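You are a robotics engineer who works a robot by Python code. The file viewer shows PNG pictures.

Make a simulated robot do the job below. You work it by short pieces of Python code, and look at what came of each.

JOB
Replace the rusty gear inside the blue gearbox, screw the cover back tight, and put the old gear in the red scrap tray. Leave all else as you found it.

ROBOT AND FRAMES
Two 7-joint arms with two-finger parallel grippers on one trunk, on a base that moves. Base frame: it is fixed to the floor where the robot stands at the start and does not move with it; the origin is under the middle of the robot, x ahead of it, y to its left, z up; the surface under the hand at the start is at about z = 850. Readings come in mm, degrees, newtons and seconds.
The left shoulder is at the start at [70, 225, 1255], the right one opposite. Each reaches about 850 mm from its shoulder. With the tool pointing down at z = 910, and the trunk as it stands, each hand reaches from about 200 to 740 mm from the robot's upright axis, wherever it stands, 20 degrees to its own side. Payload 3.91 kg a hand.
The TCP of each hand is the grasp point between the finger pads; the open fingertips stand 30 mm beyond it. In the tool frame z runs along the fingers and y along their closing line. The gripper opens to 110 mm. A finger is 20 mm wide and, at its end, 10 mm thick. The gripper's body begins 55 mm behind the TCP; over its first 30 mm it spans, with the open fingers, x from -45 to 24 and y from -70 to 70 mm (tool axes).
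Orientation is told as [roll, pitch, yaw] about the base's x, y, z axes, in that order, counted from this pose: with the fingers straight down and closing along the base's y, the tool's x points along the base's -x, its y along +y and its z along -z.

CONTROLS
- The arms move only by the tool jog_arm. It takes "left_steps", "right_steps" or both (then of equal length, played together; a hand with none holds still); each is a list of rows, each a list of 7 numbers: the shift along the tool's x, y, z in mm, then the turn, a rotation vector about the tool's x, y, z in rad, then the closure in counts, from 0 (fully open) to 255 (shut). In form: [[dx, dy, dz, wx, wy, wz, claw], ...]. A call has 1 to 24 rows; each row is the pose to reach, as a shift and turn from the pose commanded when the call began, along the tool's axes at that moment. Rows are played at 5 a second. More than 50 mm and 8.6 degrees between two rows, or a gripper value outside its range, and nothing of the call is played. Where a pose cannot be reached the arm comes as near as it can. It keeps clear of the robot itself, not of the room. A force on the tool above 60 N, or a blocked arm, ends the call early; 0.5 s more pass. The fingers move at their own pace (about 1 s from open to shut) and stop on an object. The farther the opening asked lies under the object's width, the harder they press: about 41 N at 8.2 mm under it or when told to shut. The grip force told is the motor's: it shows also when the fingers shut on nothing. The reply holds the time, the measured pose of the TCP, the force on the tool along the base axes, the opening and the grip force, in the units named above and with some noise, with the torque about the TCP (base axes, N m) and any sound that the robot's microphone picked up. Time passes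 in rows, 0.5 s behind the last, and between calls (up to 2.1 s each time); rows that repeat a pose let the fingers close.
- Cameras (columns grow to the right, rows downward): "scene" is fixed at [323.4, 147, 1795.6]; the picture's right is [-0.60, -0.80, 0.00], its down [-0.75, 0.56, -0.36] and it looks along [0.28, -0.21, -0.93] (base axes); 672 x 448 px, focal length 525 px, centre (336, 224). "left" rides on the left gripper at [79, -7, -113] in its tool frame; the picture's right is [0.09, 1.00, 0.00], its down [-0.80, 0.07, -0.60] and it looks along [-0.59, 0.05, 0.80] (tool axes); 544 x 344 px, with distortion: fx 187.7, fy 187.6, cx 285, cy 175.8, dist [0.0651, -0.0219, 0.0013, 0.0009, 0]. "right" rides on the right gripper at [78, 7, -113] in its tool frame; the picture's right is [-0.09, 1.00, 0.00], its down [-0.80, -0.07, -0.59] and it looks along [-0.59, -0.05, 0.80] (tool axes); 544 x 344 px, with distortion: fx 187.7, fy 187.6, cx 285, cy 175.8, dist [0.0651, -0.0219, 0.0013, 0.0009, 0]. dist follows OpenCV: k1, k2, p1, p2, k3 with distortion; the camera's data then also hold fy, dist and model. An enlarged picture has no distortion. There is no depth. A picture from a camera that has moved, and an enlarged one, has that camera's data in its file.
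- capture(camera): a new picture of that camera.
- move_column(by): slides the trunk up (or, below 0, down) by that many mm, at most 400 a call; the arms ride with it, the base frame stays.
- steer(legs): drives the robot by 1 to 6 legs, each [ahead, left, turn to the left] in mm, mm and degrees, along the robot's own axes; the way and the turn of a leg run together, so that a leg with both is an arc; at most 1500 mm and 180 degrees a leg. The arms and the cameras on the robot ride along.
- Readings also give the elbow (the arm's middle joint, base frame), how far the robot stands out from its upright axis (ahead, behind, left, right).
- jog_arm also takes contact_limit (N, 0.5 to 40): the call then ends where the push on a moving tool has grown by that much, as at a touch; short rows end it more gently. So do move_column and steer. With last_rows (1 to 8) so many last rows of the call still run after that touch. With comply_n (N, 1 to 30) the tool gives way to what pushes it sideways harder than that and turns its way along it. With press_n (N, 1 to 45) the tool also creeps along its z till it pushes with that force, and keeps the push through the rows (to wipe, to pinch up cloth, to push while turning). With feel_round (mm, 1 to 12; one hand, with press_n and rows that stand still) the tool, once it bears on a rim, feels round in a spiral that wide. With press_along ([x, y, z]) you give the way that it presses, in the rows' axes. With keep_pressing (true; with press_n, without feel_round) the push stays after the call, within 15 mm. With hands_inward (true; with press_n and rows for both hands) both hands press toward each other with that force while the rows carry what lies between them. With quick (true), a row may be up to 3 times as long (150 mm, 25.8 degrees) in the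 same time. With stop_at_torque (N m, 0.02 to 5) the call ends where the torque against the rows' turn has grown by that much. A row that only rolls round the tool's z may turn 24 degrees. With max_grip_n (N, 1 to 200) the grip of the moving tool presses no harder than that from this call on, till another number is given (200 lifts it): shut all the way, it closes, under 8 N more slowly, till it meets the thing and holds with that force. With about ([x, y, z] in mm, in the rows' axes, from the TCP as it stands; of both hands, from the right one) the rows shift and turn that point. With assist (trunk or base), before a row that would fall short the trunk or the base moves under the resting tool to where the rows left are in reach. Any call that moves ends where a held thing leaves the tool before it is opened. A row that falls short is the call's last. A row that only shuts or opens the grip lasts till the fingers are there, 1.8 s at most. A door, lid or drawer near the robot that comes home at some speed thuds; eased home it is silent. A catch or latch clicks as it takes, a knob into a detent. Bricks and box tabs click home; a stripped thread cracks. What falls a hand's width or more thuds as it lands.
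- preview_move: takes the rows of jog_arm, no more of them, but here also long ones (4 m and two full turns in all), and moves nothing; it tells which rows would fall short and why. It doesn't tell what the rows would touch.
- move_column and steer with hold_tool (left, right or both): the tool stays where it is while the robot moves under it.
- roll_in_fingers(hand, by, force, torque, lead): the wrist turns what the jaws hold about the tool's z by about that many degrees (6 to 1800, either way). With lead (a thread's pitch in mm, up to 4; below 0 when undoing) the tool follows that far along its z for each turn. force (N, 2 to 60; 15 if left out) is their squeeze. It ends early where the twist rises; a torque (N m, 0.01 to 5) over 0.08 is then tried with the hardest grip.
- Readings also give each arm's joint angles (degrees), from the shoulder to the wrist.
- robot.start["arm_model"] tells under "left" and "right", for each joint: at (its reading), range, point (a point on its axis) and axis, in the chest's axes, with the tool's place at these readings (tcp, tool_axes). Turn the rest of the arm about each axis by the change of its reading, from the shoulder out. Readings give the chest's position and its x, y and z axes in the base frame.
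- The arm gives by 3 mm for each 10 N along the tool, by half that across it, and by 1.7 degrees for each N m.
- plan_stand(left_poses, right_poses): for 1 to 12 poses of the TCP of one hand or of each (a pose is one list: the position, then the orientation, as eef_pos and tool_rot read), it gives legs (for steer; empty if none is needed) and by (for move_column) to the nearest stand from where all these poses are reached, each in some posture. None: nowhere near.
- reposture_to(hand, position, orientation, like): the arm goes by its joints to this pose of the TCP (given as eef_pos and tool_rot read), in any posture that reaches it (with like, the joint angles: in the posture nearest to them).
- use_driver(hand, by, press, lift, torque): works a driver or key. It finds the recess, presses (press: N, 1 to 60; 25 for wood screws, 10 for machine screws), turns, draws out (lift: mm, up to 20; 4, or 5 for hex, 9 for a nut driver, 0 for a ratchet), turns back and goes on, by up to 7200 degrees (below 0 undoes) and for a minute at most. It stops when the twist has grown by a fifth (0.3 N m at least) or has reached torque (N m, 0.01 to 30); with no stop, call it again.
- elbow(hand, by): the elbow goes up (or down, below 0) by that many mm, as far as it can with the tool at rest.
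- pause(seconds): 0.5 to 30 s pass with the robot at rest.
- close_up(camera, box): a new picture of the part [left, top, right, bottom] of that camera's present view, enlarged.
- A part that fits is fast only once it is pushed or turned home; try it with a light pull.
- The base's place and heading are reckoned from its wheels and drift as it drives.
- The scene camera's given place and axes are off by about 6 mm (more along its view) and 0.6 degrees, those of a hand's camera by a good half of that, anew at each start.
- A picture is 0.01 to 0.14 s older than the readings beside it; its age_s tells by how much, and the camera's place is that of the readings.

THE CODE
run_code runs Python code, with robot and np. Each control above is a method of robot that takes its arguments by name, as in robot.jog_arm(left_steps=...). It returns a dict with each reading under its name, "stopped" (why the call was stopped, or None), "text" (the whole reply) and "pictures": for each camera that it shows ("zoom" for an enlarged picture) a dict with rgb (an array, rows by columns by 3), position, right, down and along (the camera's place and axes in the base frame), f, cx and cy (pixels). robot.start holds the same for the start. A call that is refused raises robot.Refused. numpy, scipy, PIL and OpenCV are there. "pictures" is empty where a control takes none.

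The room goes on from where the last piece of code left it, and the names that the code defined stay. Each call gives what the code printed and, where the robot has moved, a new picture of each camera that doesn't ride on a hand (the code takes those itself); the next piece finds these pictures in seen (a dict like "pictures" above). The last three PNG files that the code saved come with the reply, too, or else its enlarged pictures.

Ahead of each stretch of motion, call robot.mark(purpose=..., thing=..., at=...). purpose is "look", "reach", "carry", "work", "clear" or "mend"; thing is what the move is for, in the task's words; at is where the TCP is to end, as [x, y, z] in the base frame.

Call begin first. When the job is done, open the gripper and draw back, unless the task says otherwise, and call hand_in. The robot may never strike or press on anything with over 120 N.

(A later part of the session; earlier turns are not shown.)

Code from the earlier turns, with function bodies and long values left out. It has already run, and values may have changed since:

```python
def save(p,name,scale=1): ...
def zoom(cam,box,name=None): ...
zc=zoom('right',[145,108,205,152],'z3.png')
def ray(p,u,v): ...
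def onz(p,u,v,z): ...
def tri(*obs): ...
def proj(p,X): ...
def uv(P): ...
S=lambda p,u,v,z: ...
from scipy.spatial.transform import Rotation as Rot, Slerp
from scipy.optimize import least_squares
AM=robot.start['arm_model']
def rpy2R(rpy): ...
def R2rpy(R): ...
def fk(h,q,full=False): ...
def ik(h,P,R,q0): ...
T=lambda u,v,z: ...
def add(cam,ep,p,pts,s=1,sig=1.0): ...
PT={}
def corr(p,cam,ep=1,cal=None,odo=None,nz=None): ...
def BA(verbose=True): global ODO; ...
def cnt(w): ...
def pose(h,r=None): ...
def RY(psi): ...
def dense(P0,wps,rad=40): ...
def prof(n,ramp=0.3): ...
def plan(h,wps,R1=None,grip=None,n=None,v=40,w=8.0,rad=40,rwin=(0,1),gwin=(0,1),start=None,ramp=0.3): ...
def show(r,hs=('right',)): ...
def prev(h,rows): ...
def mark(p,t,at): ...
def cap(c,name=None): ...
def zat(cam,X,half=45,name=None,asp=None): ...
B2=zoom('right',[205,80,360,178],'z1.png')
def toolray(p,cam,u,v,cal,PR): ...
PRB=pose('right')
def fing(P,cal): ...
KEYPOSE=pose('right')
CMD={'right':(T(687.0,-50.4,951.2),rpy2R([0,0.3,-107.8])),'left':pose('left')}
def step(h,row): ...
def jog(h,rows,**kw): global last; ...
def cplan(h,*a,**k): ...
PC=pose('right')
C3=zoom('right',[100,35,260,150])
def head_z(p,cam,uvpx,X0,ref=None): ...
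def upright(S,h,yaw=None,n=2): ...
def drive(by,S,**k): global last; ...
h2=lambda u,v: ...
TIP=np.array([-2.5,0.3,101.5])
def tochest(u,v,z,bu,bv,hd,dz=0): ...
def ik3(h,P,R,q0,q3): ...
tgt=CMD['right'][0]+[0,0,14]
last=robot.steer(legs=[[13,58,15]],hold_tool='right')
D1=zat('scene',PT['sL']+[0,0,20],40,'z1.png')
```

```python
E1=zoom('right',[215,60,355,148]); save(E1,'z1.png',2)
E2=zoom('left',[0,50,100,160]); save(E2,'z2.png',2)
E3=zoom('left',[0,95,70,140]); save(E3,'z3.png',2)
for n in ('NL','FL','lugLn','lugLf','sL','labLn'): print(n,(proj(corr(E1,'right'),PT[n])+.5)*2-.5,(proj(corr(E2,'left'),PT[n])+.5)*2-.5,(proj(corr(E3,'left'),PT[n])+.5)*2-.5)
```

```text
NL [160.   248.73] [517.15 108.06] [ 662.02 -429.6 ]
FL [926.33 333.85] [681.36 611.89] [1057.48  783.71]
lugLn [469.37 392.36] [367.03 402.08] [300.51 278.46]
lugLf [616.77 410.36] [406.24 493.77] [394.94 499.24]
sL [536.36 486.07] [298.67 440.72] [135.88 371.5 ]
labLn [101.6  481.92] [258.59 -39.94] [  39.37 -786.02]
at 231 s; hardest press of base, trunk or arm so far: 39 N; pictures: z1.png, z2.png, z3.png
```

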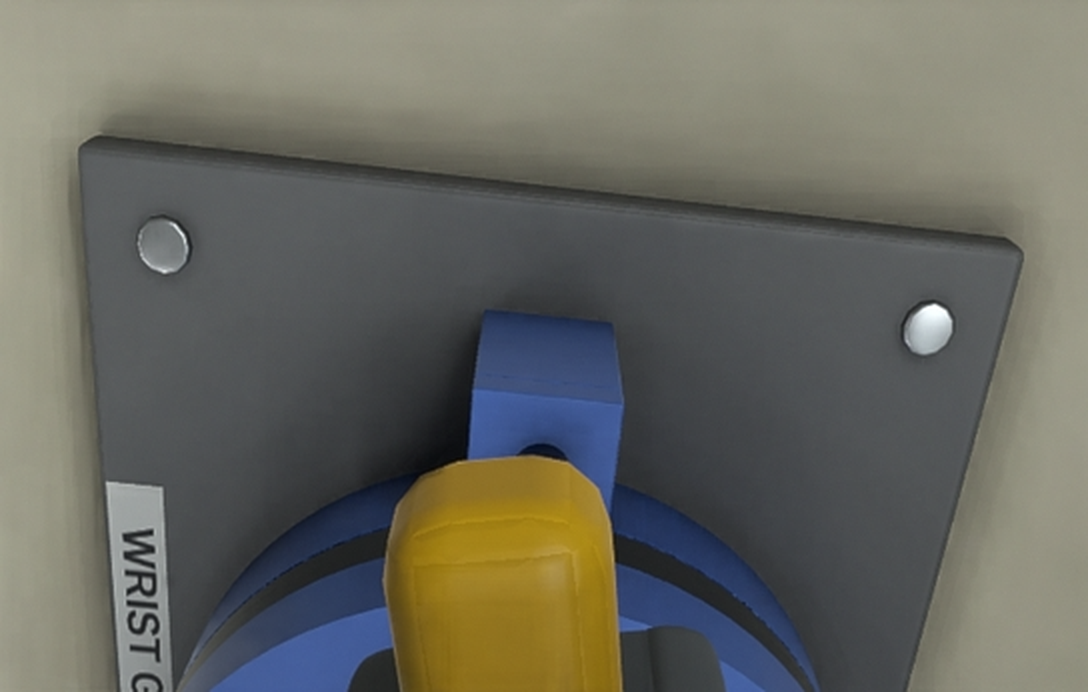

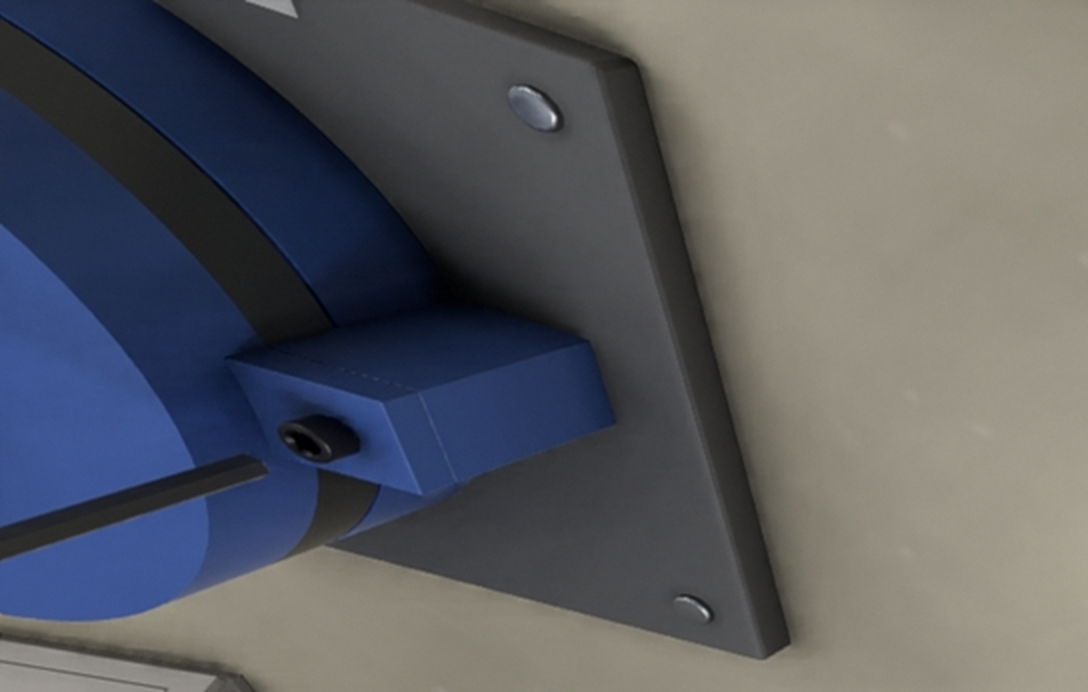

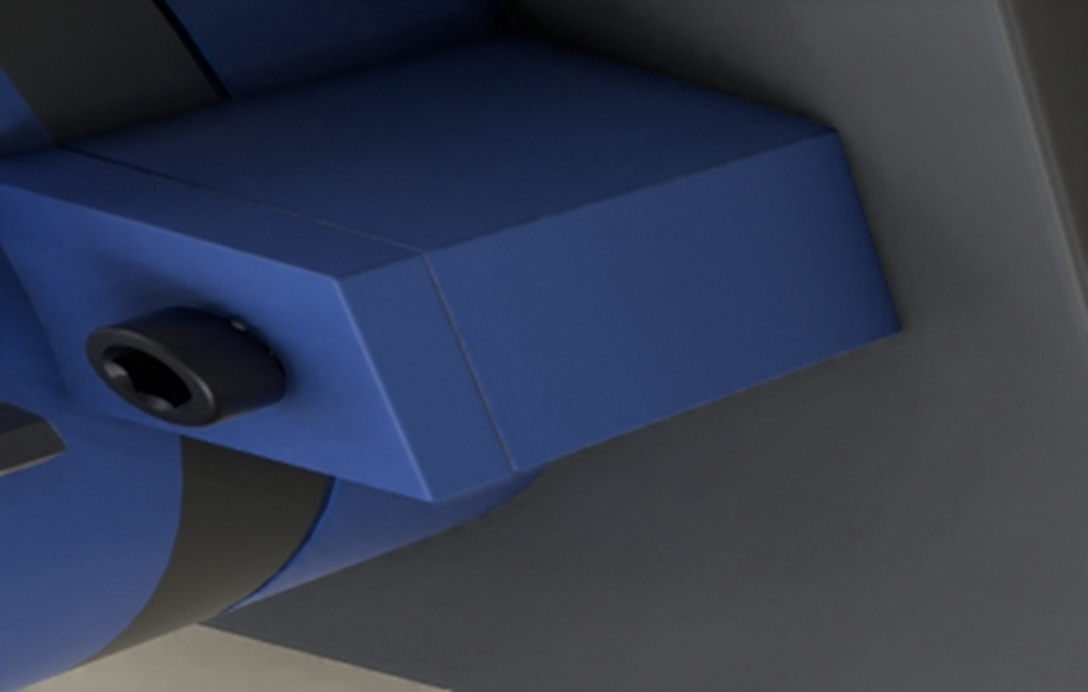

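```python
q=corr(E1,'right'); ds=[]
for n,px in dict(NL=(163,244),FL=(928,328),lugLn=(472,390),lugLf=(622,404),labLn=(106,481),labLf=(163,487)).items():
    ds.append(uv(onz(q,*h2(*px),PT[n][2])-PT[n])); print(n,ds[-1])
d=np.mean(ds[:4],0); print(d)
W={n:PT[n]+T(d[0],d[1],0) for n in PT}
KEY=(KEYPOSE[0]+T(d[0],d[1],0),KEYPOSE[1])
qs,ql=corr(D1,'scene'),corr(E2,'left')
a=tri((qs,*h2(694,527)),(ql,*h2(303,440))); b=tri((qs,*h2(660,501)),(ql,*h2(250,467)))
print(a,b,'tip-head',uv(b[0]-a[0]))
P,R=pose('right'); print('model',uv(P+R@TIP-W['sL']))
print(head_z(E3,'left',(149,377),W['sL'],((339,279),'lugLn')))
```

```text
NL [0.57 0.85 0.  ]
FL [0.04 1.04 0.  ]
lugLn [0.38 0.41 0.  ]
lugLf [0.69 1.07 0.  ]
labLn [0.87 0.28 0.  ]
labLf [1.05 0.27 0.  ]
[0.42 0.84 0.  ]
(array([644.29, 158.3 , 917.04]), [0.18, 0.18]) (array([645.09, 159.42, 928.92]), [0.98, 0.98]) tip-head [ 0.42  1.32 11.87]
model [ 0.46  2.69 10.96]
(np.float64(2.7999999999999794), np.float64(6.732709748467242))
at 231 s; hardest press of base, trunk or arm so far: 39 N; pictures: none, as the robot has not moved
```

```python
TIP=np.array([-3.0,0.3,101.5])
mark('work','left cover screw (undo)',W['sL']+[0,0,108])
e=upright(W['sL'],6.5,n=3)
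if np.linalg.norm(e[:2])<2.2:
    drive(-1260,W['sL']); print(uv(np.array(last['right_elbow'])))
D1=zat('scene',PT['sL']+[0,0,20],40,'z1.png')
E3=zoom('left',[0,95,70,140]); save(E3,'z2.png',2)
```

```text
t 232.1 stopped: None
right uvz [ 565.84  348.87 1025.4 ] rot [0.0, 0.1, -97.1] F [-0.4, 0.0, 0.1] T [0.03, -0.01, 0.01] w 16.8 g 41.0 q [115.7, 24.8, -115.8, 101.6, -71.0, 19.8, -100.7]
  > right joints allow a turn about the tool's z of: [270.0, -80.0]
  > hardest press of base, trunk or arm so far: 39 N
  > stops so far: 1
  cmd [ 566.34  348.97 1023.91] [  0.    0.  -97.1] err [-0.5  -0.1   1.49]
tip-screw [-0.54  0.08  7.99]
t 281.8 stopped: None
right uvz [ 565.56  344.17 1023.2 ] rot [0.3, 1.2, -46.1] F [0.2, -0.3, -0.3] T [0.01, 0.01, 0.01] w 16.8 g 40.7 q [134.4, 13.7, -141.1, 106.2, -41.5, 32.3, -139.7]
  > hardest press of base, trunk or arm so far: 39 N
  > stops so far: 1
  > turned: -714.0
tip-screw [-0.46 -1.59  5.76] wall 61.05484437942505
[ 443.27  113.02 1446.9 ]
at 282 s; hardest press of base, trunk or arm so far: 39 N; pictures: scene, z1.png, z2.png
```

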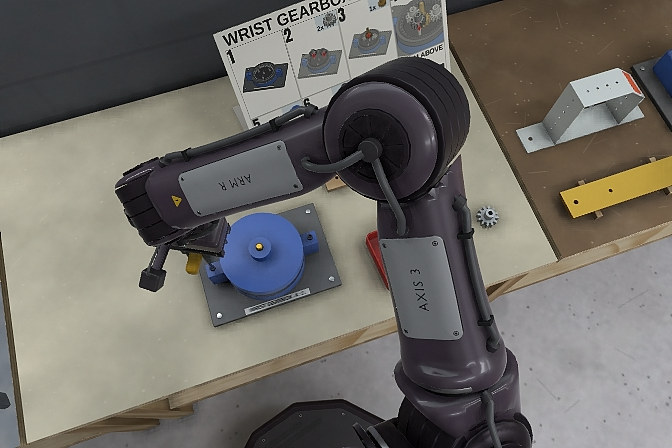

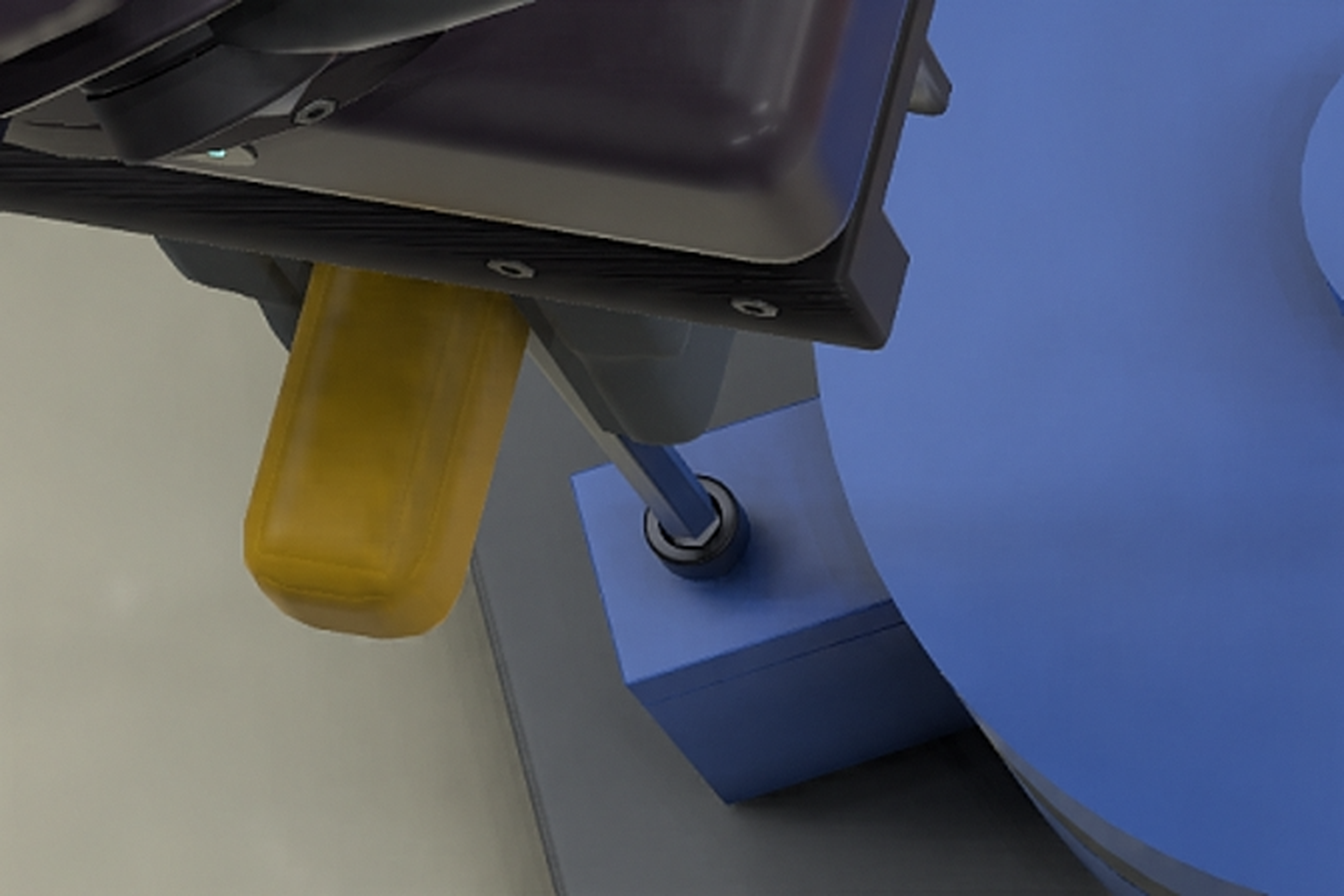

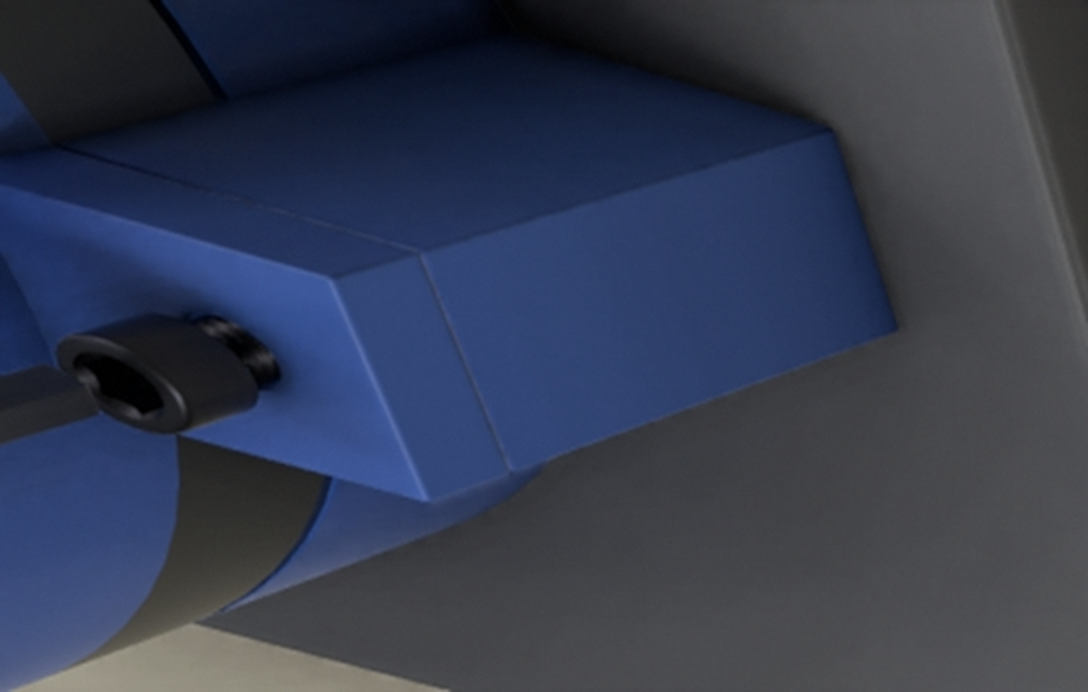

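```python
def upright2(S,dz=1.5):
    P,R=CMD['right']; R1=rpy2R([0,0,R2rpy(R)[2]]); tip=P+R@TIP; e=tip-S
    tgt=tip-0.5*np.r_[e[:2],0]+[0,0,dz]-R1@TIP
    jog('right',cplan('right',[tgt],R1,n=2))
    P,R=pose('right'); e=P+R@TIP-S; print('tip-screw',uv(e)); return e
e=upright2(W['sL'],2)
if np.linalg.norm(e[:2])<2.6:
    drive(-600,W['sL']); print(uv(np.array(last['right_elbow'])))
D1=zat('scene',PT['sL']+[0,0,20],40,'z1.png')
E3=zoom('left',[0,95,70,140]); save(E3,'z2.png',2)
```

```text
t 282.5 stopped: None
right uvz [ 565.09  346.95 1026.8 ] rot [-0.1, 0.5, -46.0] F [-0.5, -0.2, -0.7] T [0.0, 0.0, 0.06] w 16.8 g 40.7 q [132.8, 14.5, -138.1, 105.7, -45.8, 31.3, -140.9]
  > right joints allow a turn about the tool's z of: [320.0, -30.0]
  > hardest press of base, trunk or arm so far: 39 N
  > stops so far: 1
  cmd [ 564.18  346.44 1025.16] [  0.    0.  -46.1] err [0.91 0.51 1.64]
tip-screw [-0.18 -0.02  9.37]
t 332.3 stopped: it comes no further out
right uvz [ 566.29  346.81 1018.8 ] rot [0.1, 1.5, -173.2] F [0.1, 0.5, -0.6] T [0.0, 0.01, 0.01] w 16.8 g 41.0 q [123.9, 21.3, -127.3, 105.1, -58.7, 22.7, -19.3]
  > hardest press of base, trunk or arm so far: 39 N
  > stops so far: 1
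  > turned: -598.0
  > stopped: it comes no further out
tip-screw [-1.02  0.16  1.35] wall 50.85920023918152
[ 468.78   86.55 1404.9 ]
at 332 s; hardest press of base, trunk or arm so far: 39 N; pictures: scene, z1.png, z2.png
```

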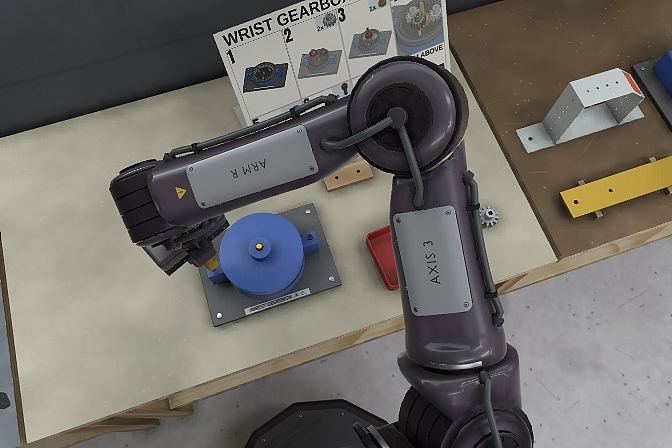

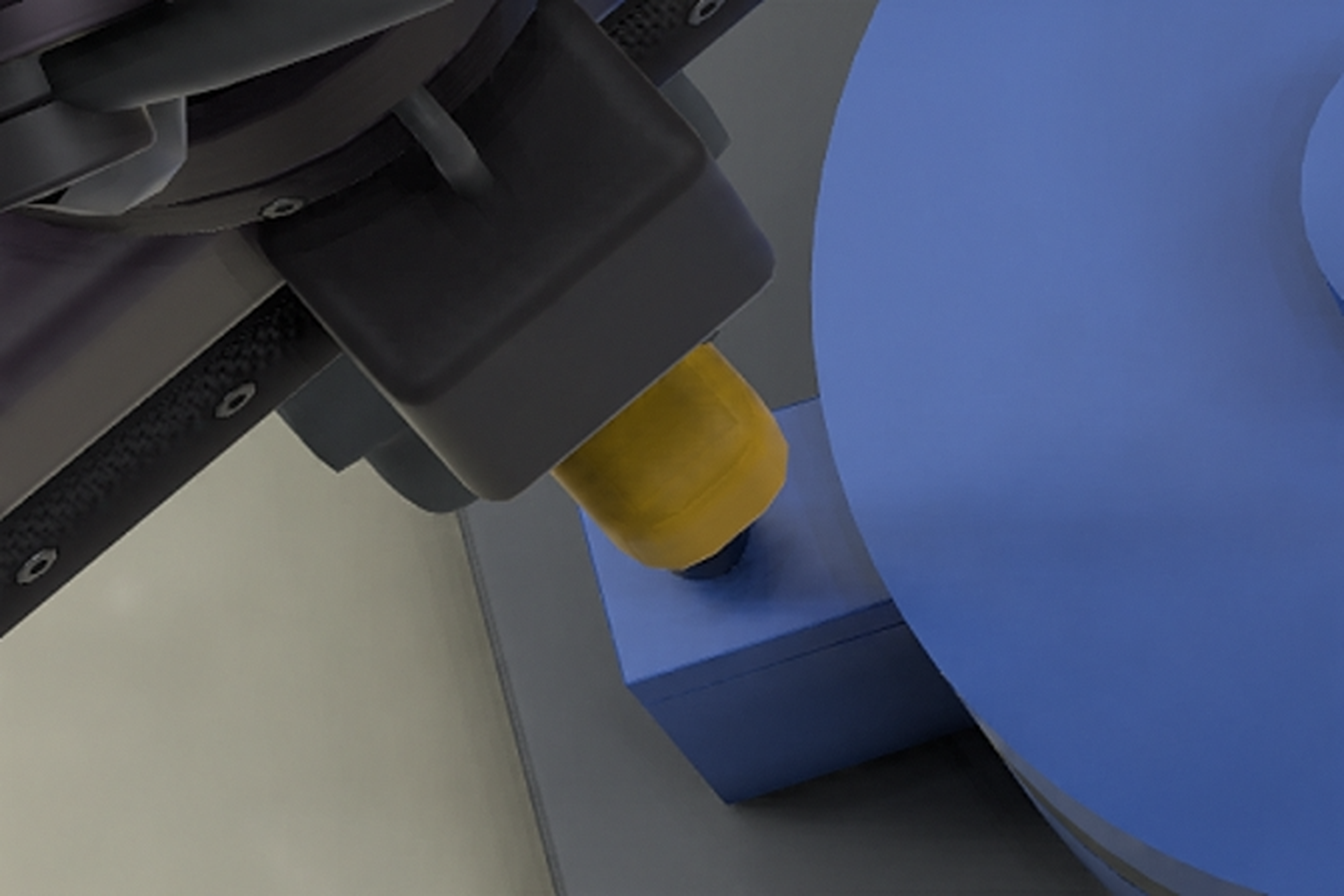

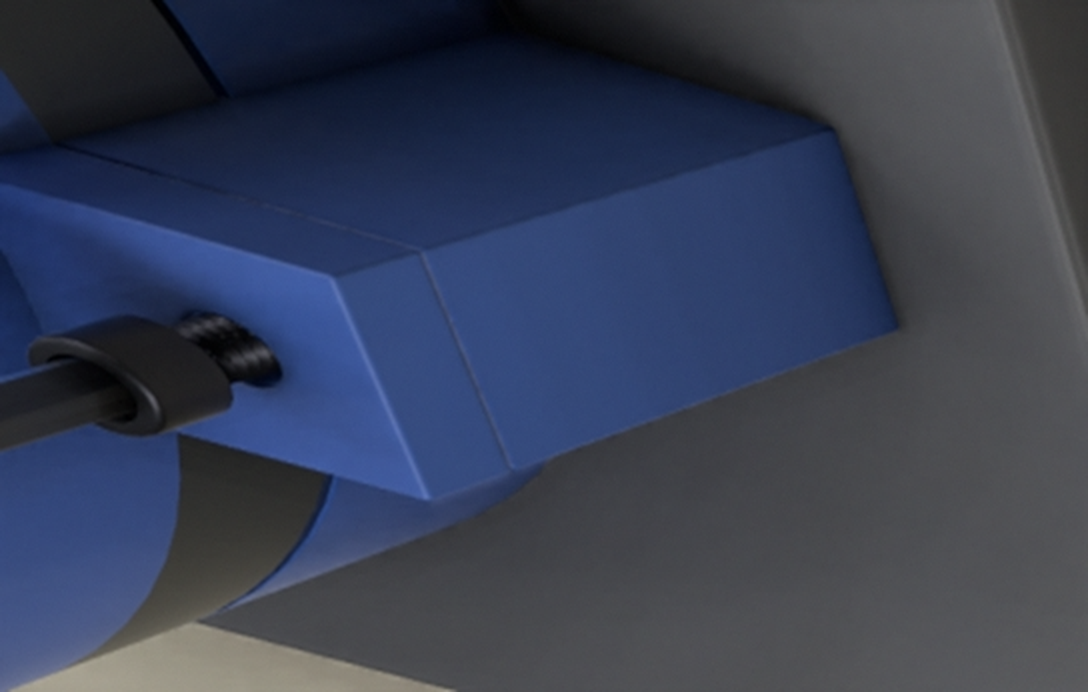

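```python
mark('clear','left cover screw',pose('right')[0]+[0,0,7])
jog('right',[[0,0,-2,0,0,0,255],[0,0,-5,0,0,0,255],[0,0,-7.5,0,0,0,255]])
E3=zoom('left',[0,95,70,140]); save(E3,'z2.png',2)
D1=zat('scene',PT['sL']+[0,0,20],40,'z1.png')
D3=zat('right',W['sR'],35,'z3.png')
```

```text
t 333.3 stopped: None
right uvz [ 567.4   344.65 1027.9 ] rot [0.1, 1.5, -173.2] F [0.2, 0.0, -1.1] T [0.05, 0.0, -0.03] w 16.8 g 41.1 q [124.8, 21.6, -126.8, 105.4, -59.4, 23.5, -19.4]
  > right joints allow a turn about the tool's z of: [200.0, -160.0]
  > hardest press of base, trunk or arm so far: 39 N
  > stops so far: 1
  cmd [ 566.11  346.74 1026.3 ] [   0.1    1.5 -173.2] err [ 1.3  -2.09  1.6 ]
at 333 s; hardest press of base, trunk or arm so far: 39 N; pictures: scene, z2.png, z1.png, z3.png
```

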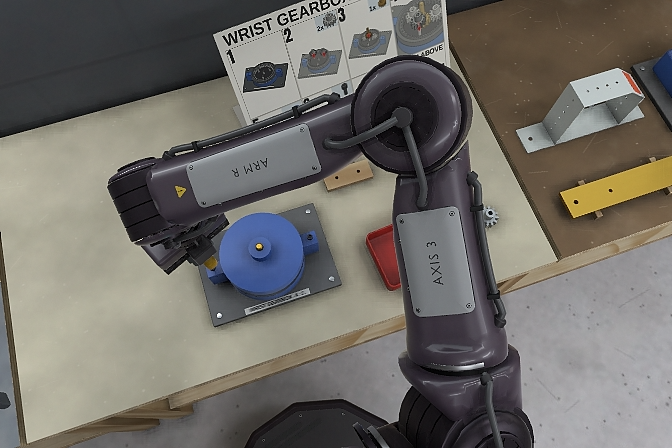

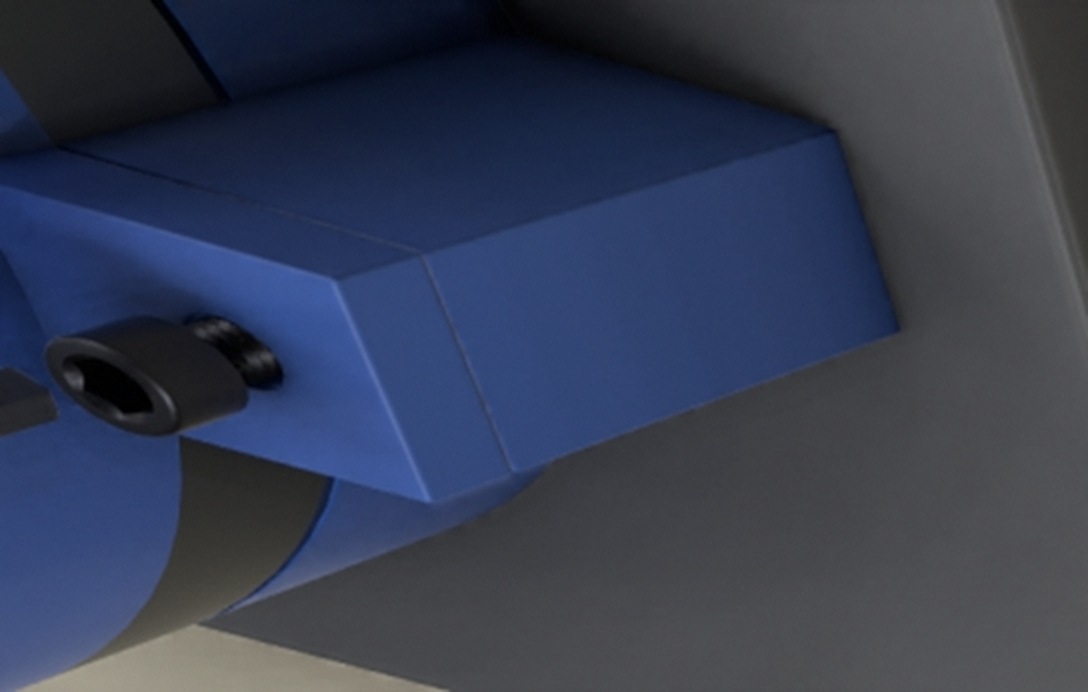

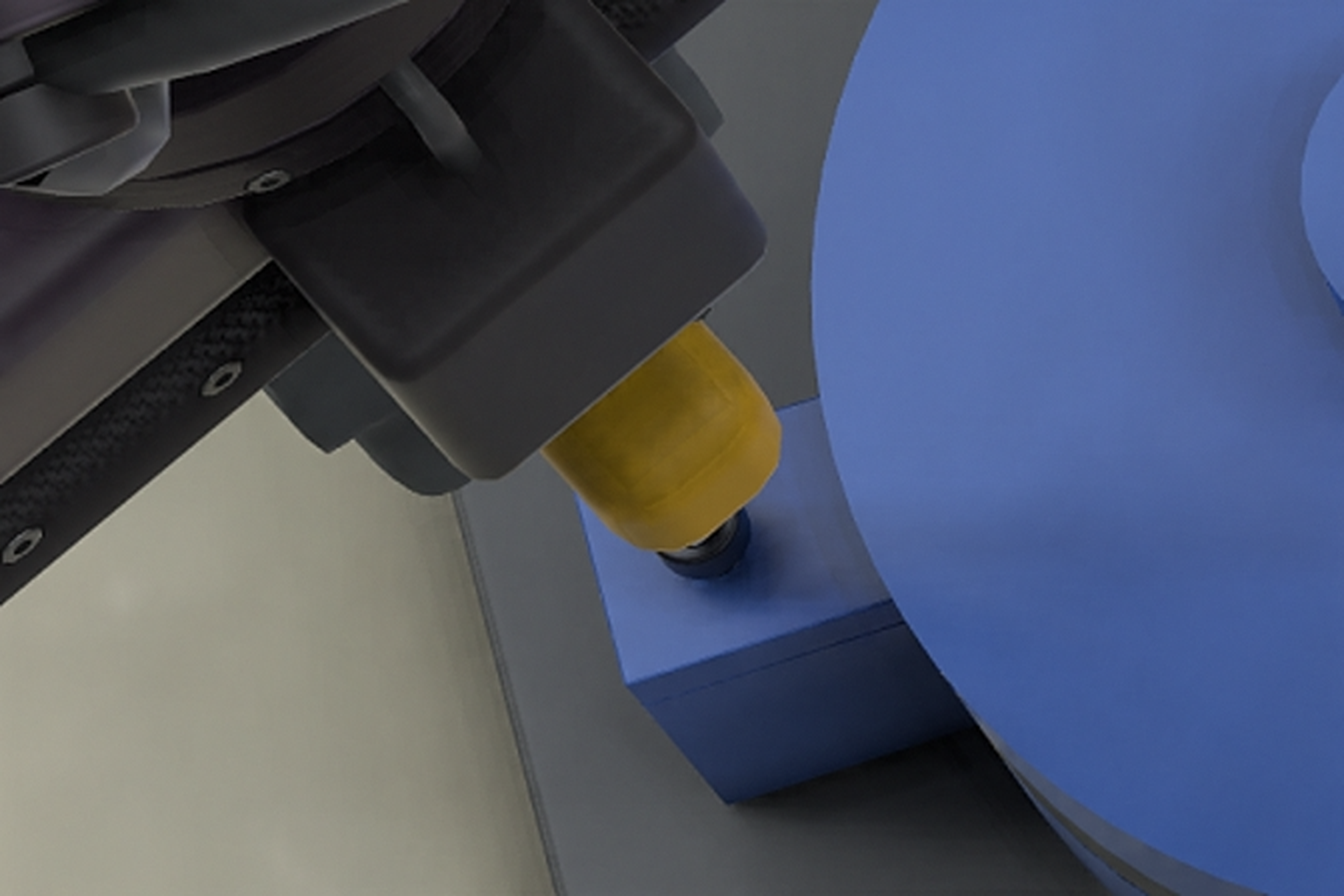

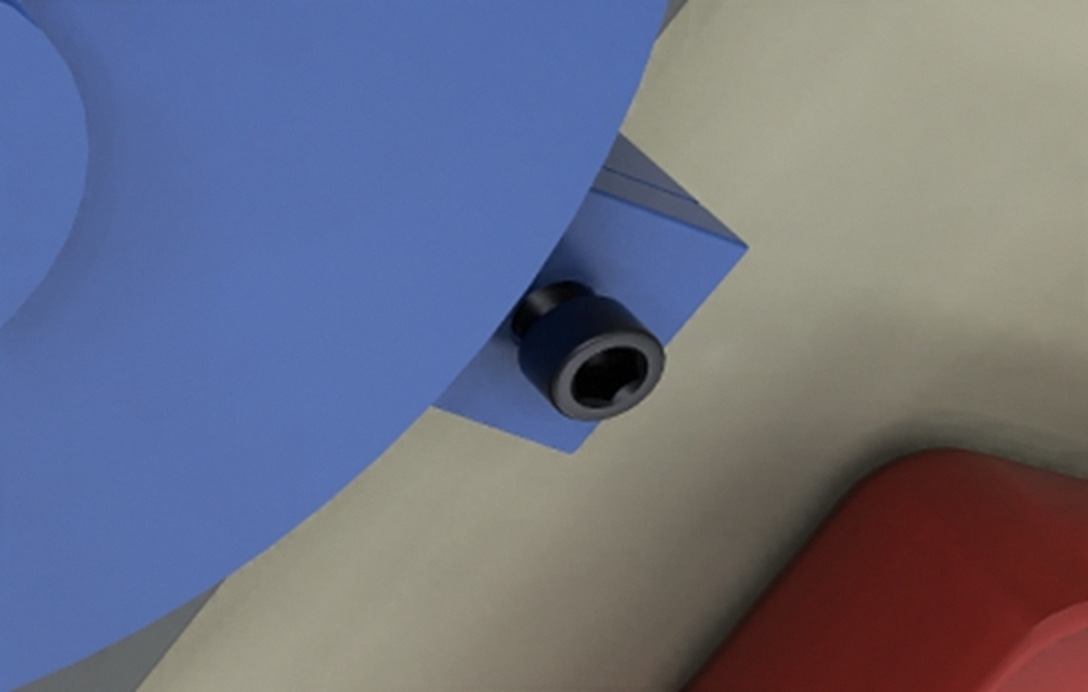

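```python
Kh=sum(W[k] for k in ('kFL','kFR','kNL','kNR'))/4; print(uv(Kh),uv(W['khole']),uv(KEY[0]))
R1=RY(-90); P0=CMD['right'][0]
tgt=Kh+[0,0,7]-R1@TIP
rows=cplan('right',[P0+[0,0,45],tgt+[0,0,55],tgt],R1,rad=35,rwin=(0.06,0.85),ramp=0.3)
prev('right',rows)
mark('carry','T-handle hex key back to its block',Kh+[0,0,53])
jog('right',rows)
P,R=pose('right'); print('tip-hole',uv(P+R@TIP-Kh))
D1=zat('scene',Kh+[0,0,10],40,'z1.png')
D2=zoom('right',[235,60,335,150]); save(D2,'z2.png',2)
```

```text
[686.57 -50.72 898.08] [686.13 -51.15 898.08] [685.58 -49.41 951.4 ]
16 rows: every row is in reach
t 337.1 stopped: None
right uvz [ 688.54  -50.64 1002.6 ] rot [-0.3, 0.5, -107.6] F [0.2, 0.1, -0.1] T [0.0, 0.01, 0.0] w 16.8 g 41.1 q [127.4, 61.6, -144.7, 76.9, -73.2, 21.4, -155.0]
  > right joints allow a turn about the tool's z of: [330.0, -10.0]
  > hardest press of base, trunk or arm so far: 39 N
  > stops so far: 1
  cmd [ 686.27  -47.72 1006.58] [   0.     0.  -107.8] err [ 2.27 -2.92 -3.98]
tip-hole [ 1.74 -2.04  3.  ]
at 337 s; hardest press of base, trunk or arm so far: 39 N; pictures: scene, z1.png, z2.png
```

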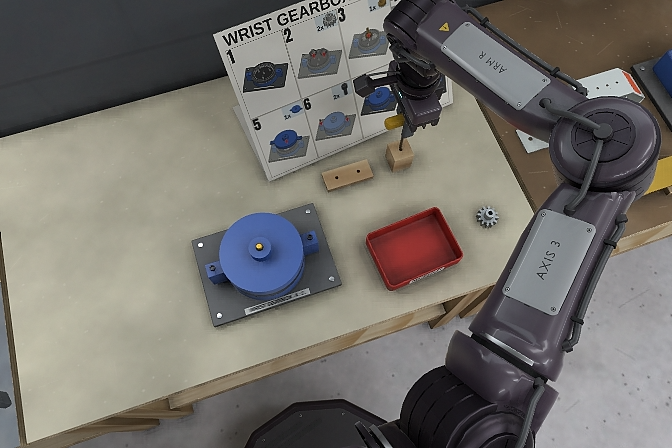

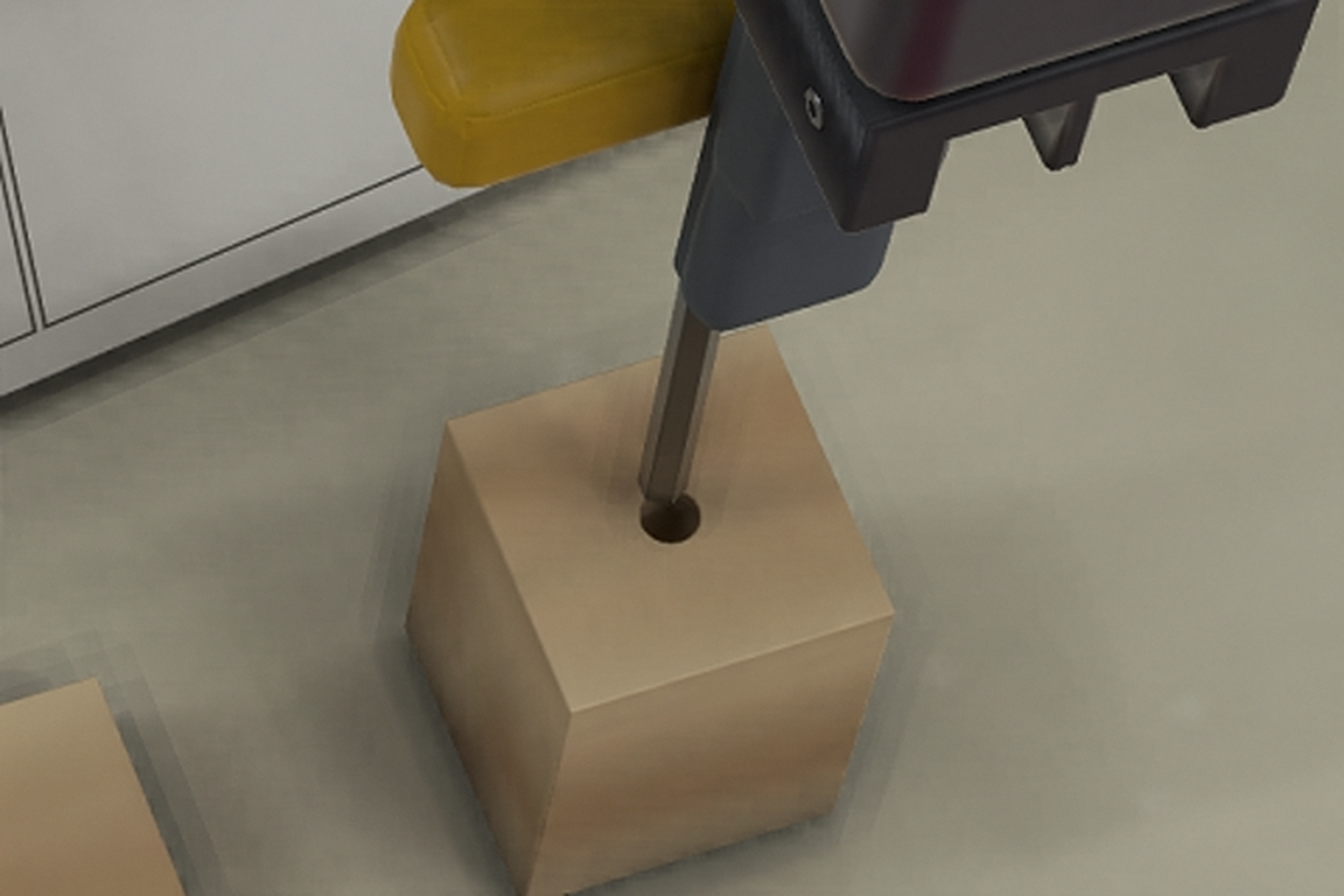

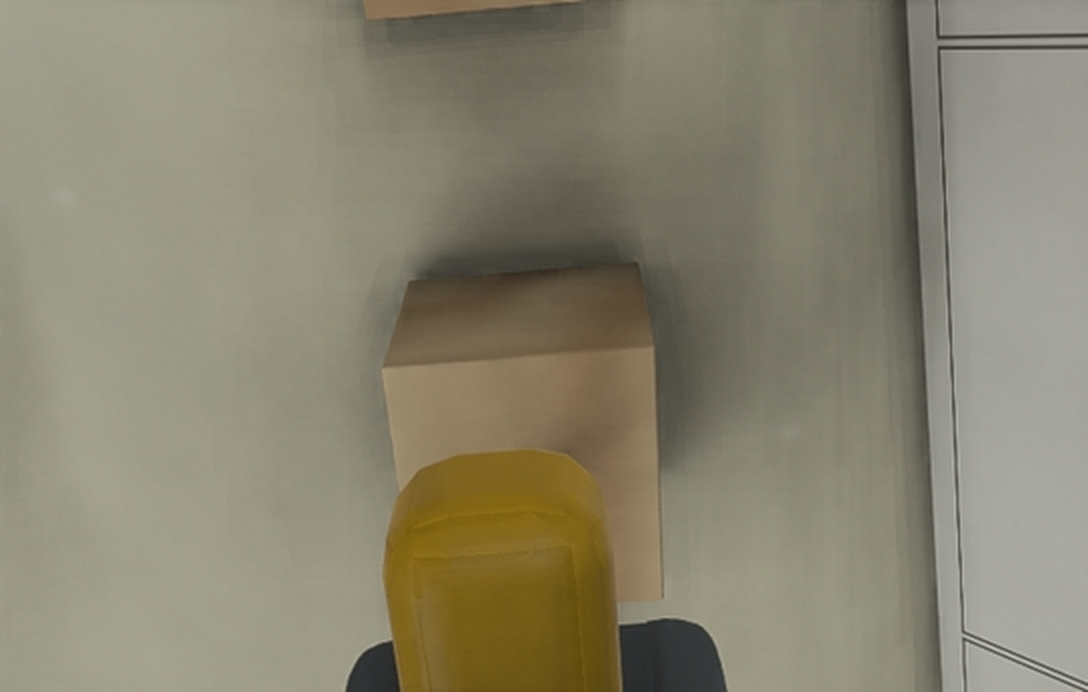

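```python
# nominal camera pose in the tool frame, from a settled pair of reading and picture
def camM(p):
    M=np.array([p['right'],p['down'],p['along']],float).T; u_,_,vt=np.linalg.svd(M); return u_@vt
samples=[(robot.start,pr0) for pr0 in [zc]]
Ps,Rs=pose('right',robot.start); CT=Rs.T@(np.array(zc['position'])-Ps); CR=Rs.T@camM(zc); print(CT,CR)
Ps,Rs=PC; print(Rs.T@(np.array(C3['position'])-Ps)); Ps,Rs=PRB; print(Rs.T@(np.array(B2['position'])-Ps), np.degrees(Rot.from_matrix((Rs.T@camM(B2)).T@CR).as_rotvec()))
def tcp_of(p):
    R=camM(p)@CR.T; return np.array(p['position'])-R@CT,R
P,R=tcp_of(D2); print('tcp now',uv(P),R2rpy(R),'tip-hole',uv(P+R@TIP-Kh))
q=corr(D2,'right')
for n,px in dict(kNL=(384,368),kFL=(653,346),kFR=(664,597),kNLb=(409,281),kFLb=(638,263)).items(): print(n,uv(onz(q,*h2(*px),W[n][2])-W[n]))
qs=corr(D1,'scene'); hh=onz(qs,*h2(670,517),898)
for z in (3,5,7): print(z,uv(onz(qs,*h2(665,483),898+z)-hh))
print(np.linalg.norm(onz(qs,*h2(640,517),898)-onz(qs,*h2(701,517),898)))
```

```text
[  80.2     6.5  -113.21] [[-0.09 -0.8  -0.59]
 [ 1.   -0.07 -0.05]
 [-0.   -0.6   0.8 ]]
[  78.33    5.71 -112.36]
[  79.34    4.41 -111.92] [-0.13 -0.1   0.12]
tcp now [ 689.54  -52.8  1002.59] [  -0.15    0.51 -107.51] tip-hole [ 3.01 -4.18  2.99]
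kNL [ 2.03 -2.9   0.  ]
kFL [ 1.89 -2.76  0.  ]
kFR [ 2.17 -3.18  0.  ]
kNLb [ 2.09 -2.68  0.  ]
kFLb [ 2.2  -2.68  0.  ]
3 [ 2.84 -0.11  3.  ]
5 [1.89 0.53 5.  ]
7 [0.93 1.17 7.  ]
6.973518189207204
at 337 s; hardest press of base, trunk or arm so far: 39 N; pictures: none, as the robot has not moved
```

```python
for i in range(5):
    p=cap('right'); print(uv(np.array(p['position'])),p['along'],p['age_s'])
print(uv(np.array(D2['position'])))
print(last['text'])
D1b=zat('scene',Kh+[0,0,10],40,'z1.png')
```

```text
[ 695.94   26.41 1116.5 ] [-0.23 -0.54 -0.81] 0.127
[ 695.94   26.41 1116.5 ] [-0.23 -0.54 -0.81] 0.127
[ 695.94   26.41 1116.5 ] [-0.23 -0.54 -0.81] 0.127
[ 695.94   26.41 1116.5 ] [-0.23 -0.54 -0.81] 0.127
[ 695.94   26.41 1116.5 ] [-0.23 -0.54 -0.81] 0.127
[ 695.94   26.41 1116.5 ]
clock: 337.1
left_eef_pos: [614.7, 537.9, 1065.7]
left_tool_rot: [0.0, 0.1, -2.8]
left_force: [-0.6, -0.3, -0.8]
left_wrist_torque: [0.0, 0.02, -0.05]
left_width: 109.9
left_grip_force: 0.1
left_joint angles: [-32.6, 129.5, 33.1, 118.4, -67.9, 25.1, 145.4]
left_elbow: [389.6, 710.9, 1414.1]
right_eef_pos: [640.1, -258.7, 1002.6]
right_tool_rot: [-0.3, 0.5, -107.6]
right_force: [0.2, 0.1, -0.1]
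right_wrist_torque: [0.0, 0.01, 0.0]
right_width: 16.8
right_grip_force: 41.1
right_joint angles: [127.4, 61.6, -144.7, 76.9, -73.2, 21.4, -155.0]
right_elbow: [354.9, -220.3, 1335.0]
right joints allow a turn about the tool's z of: [330.0, -10.0]
trunk travel left (down, up): [-750.0, 190.0]
robot x, y, heading: [174.1, 272.4, -2.5]
stands out: [549.0, 265.0, 529.0, 557.0]
chest position: [182.6, 271.8, 1254.7]
chest axes: [[0.9989, -0.0475, -0.0039], [0.0475, 0.9989, 0.0008], [0.0038, -0.001, 1.0]]
hardest press of base, trunk or arm so far: 39 N
stops so far: 1
at 337 s; hardest press of base, trunk or arm so far: 39 N; pictures: z1.png
```

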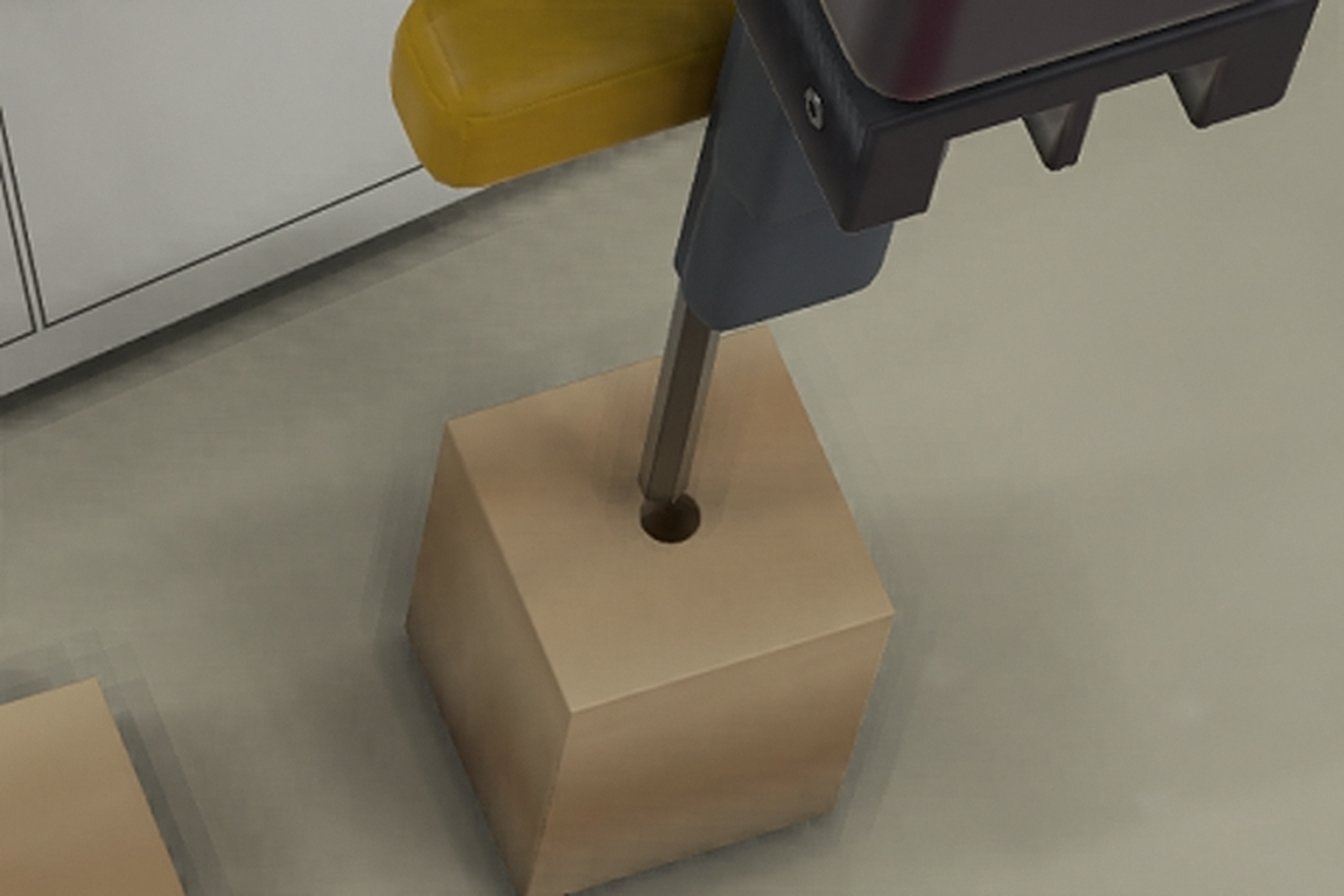

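```python
CT=np.array([78.3,6.7,-112.8])
CR=np.array([[-0.0889,0.996,0.0],[-0.80,-0.0707,-0.595],[-0.5927,-0.0539,0.8036]]).T
CR=np.mean([Rs.T@camM(p) for Rs,p in ((pose('right',robot.start)[1],zc),(PC[1],C3),(PRB[1],B2),(pose('right')[1],D2))],0); u_,_,vt=np.linalg.svd(CR); CR=u_@vt
P,R=tcp_of(C3); print('tip from C',R.T@(PT['tip']-P))
P,R=tcp_of(E1); print('tip from E',R.T@(W['sL']+[0,0,1.2]+T(0.42,1.32,11.87)-P))
P,R=tcp_of(B2); print('B2 tcp',uv(P),uv(PRB[0]))
P,R=tcp_of(D2); print('now',uv(P),R2rpy(R))
print('rest corner',uv(onz(q,*h2(366,19),W['rNR'][2])-W['rNR']))
print('scene block',[uv(onz(qs,*h2(*px),PT[n][2])-PT[n]) for n,px in dict(kNL=(571,713),kNR=(893,611),kFL=(447,421),kFR=(769,326)).items()], uv(hh))
```

```text
tip from C [ -2.28   0.75 101.17]
tip from E [ -3.37   1.63 100.63]
B2 tcp [ 687.18  -55.97 1010.87] [ 689.39  -57.2  1011.9 ]
now [ 689.16  -50.94 1003.05] [  -0.17    0.49 -107.62]
rest corner [ 1.49 -2.81  0.  ]
scene block [array([-2.46,  2.03,  0.  ]), array([-2.16,  1.71, -0.  ]), array([-2.17,  1.96,  0.  ]), array([-2.55,  1.18,  0.  ])] [683.82 -49.85 898.  ]
at 337 s; hardest press of base, trunk or arm so far: 39 N; pictures: none, as the robot has not moved
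```

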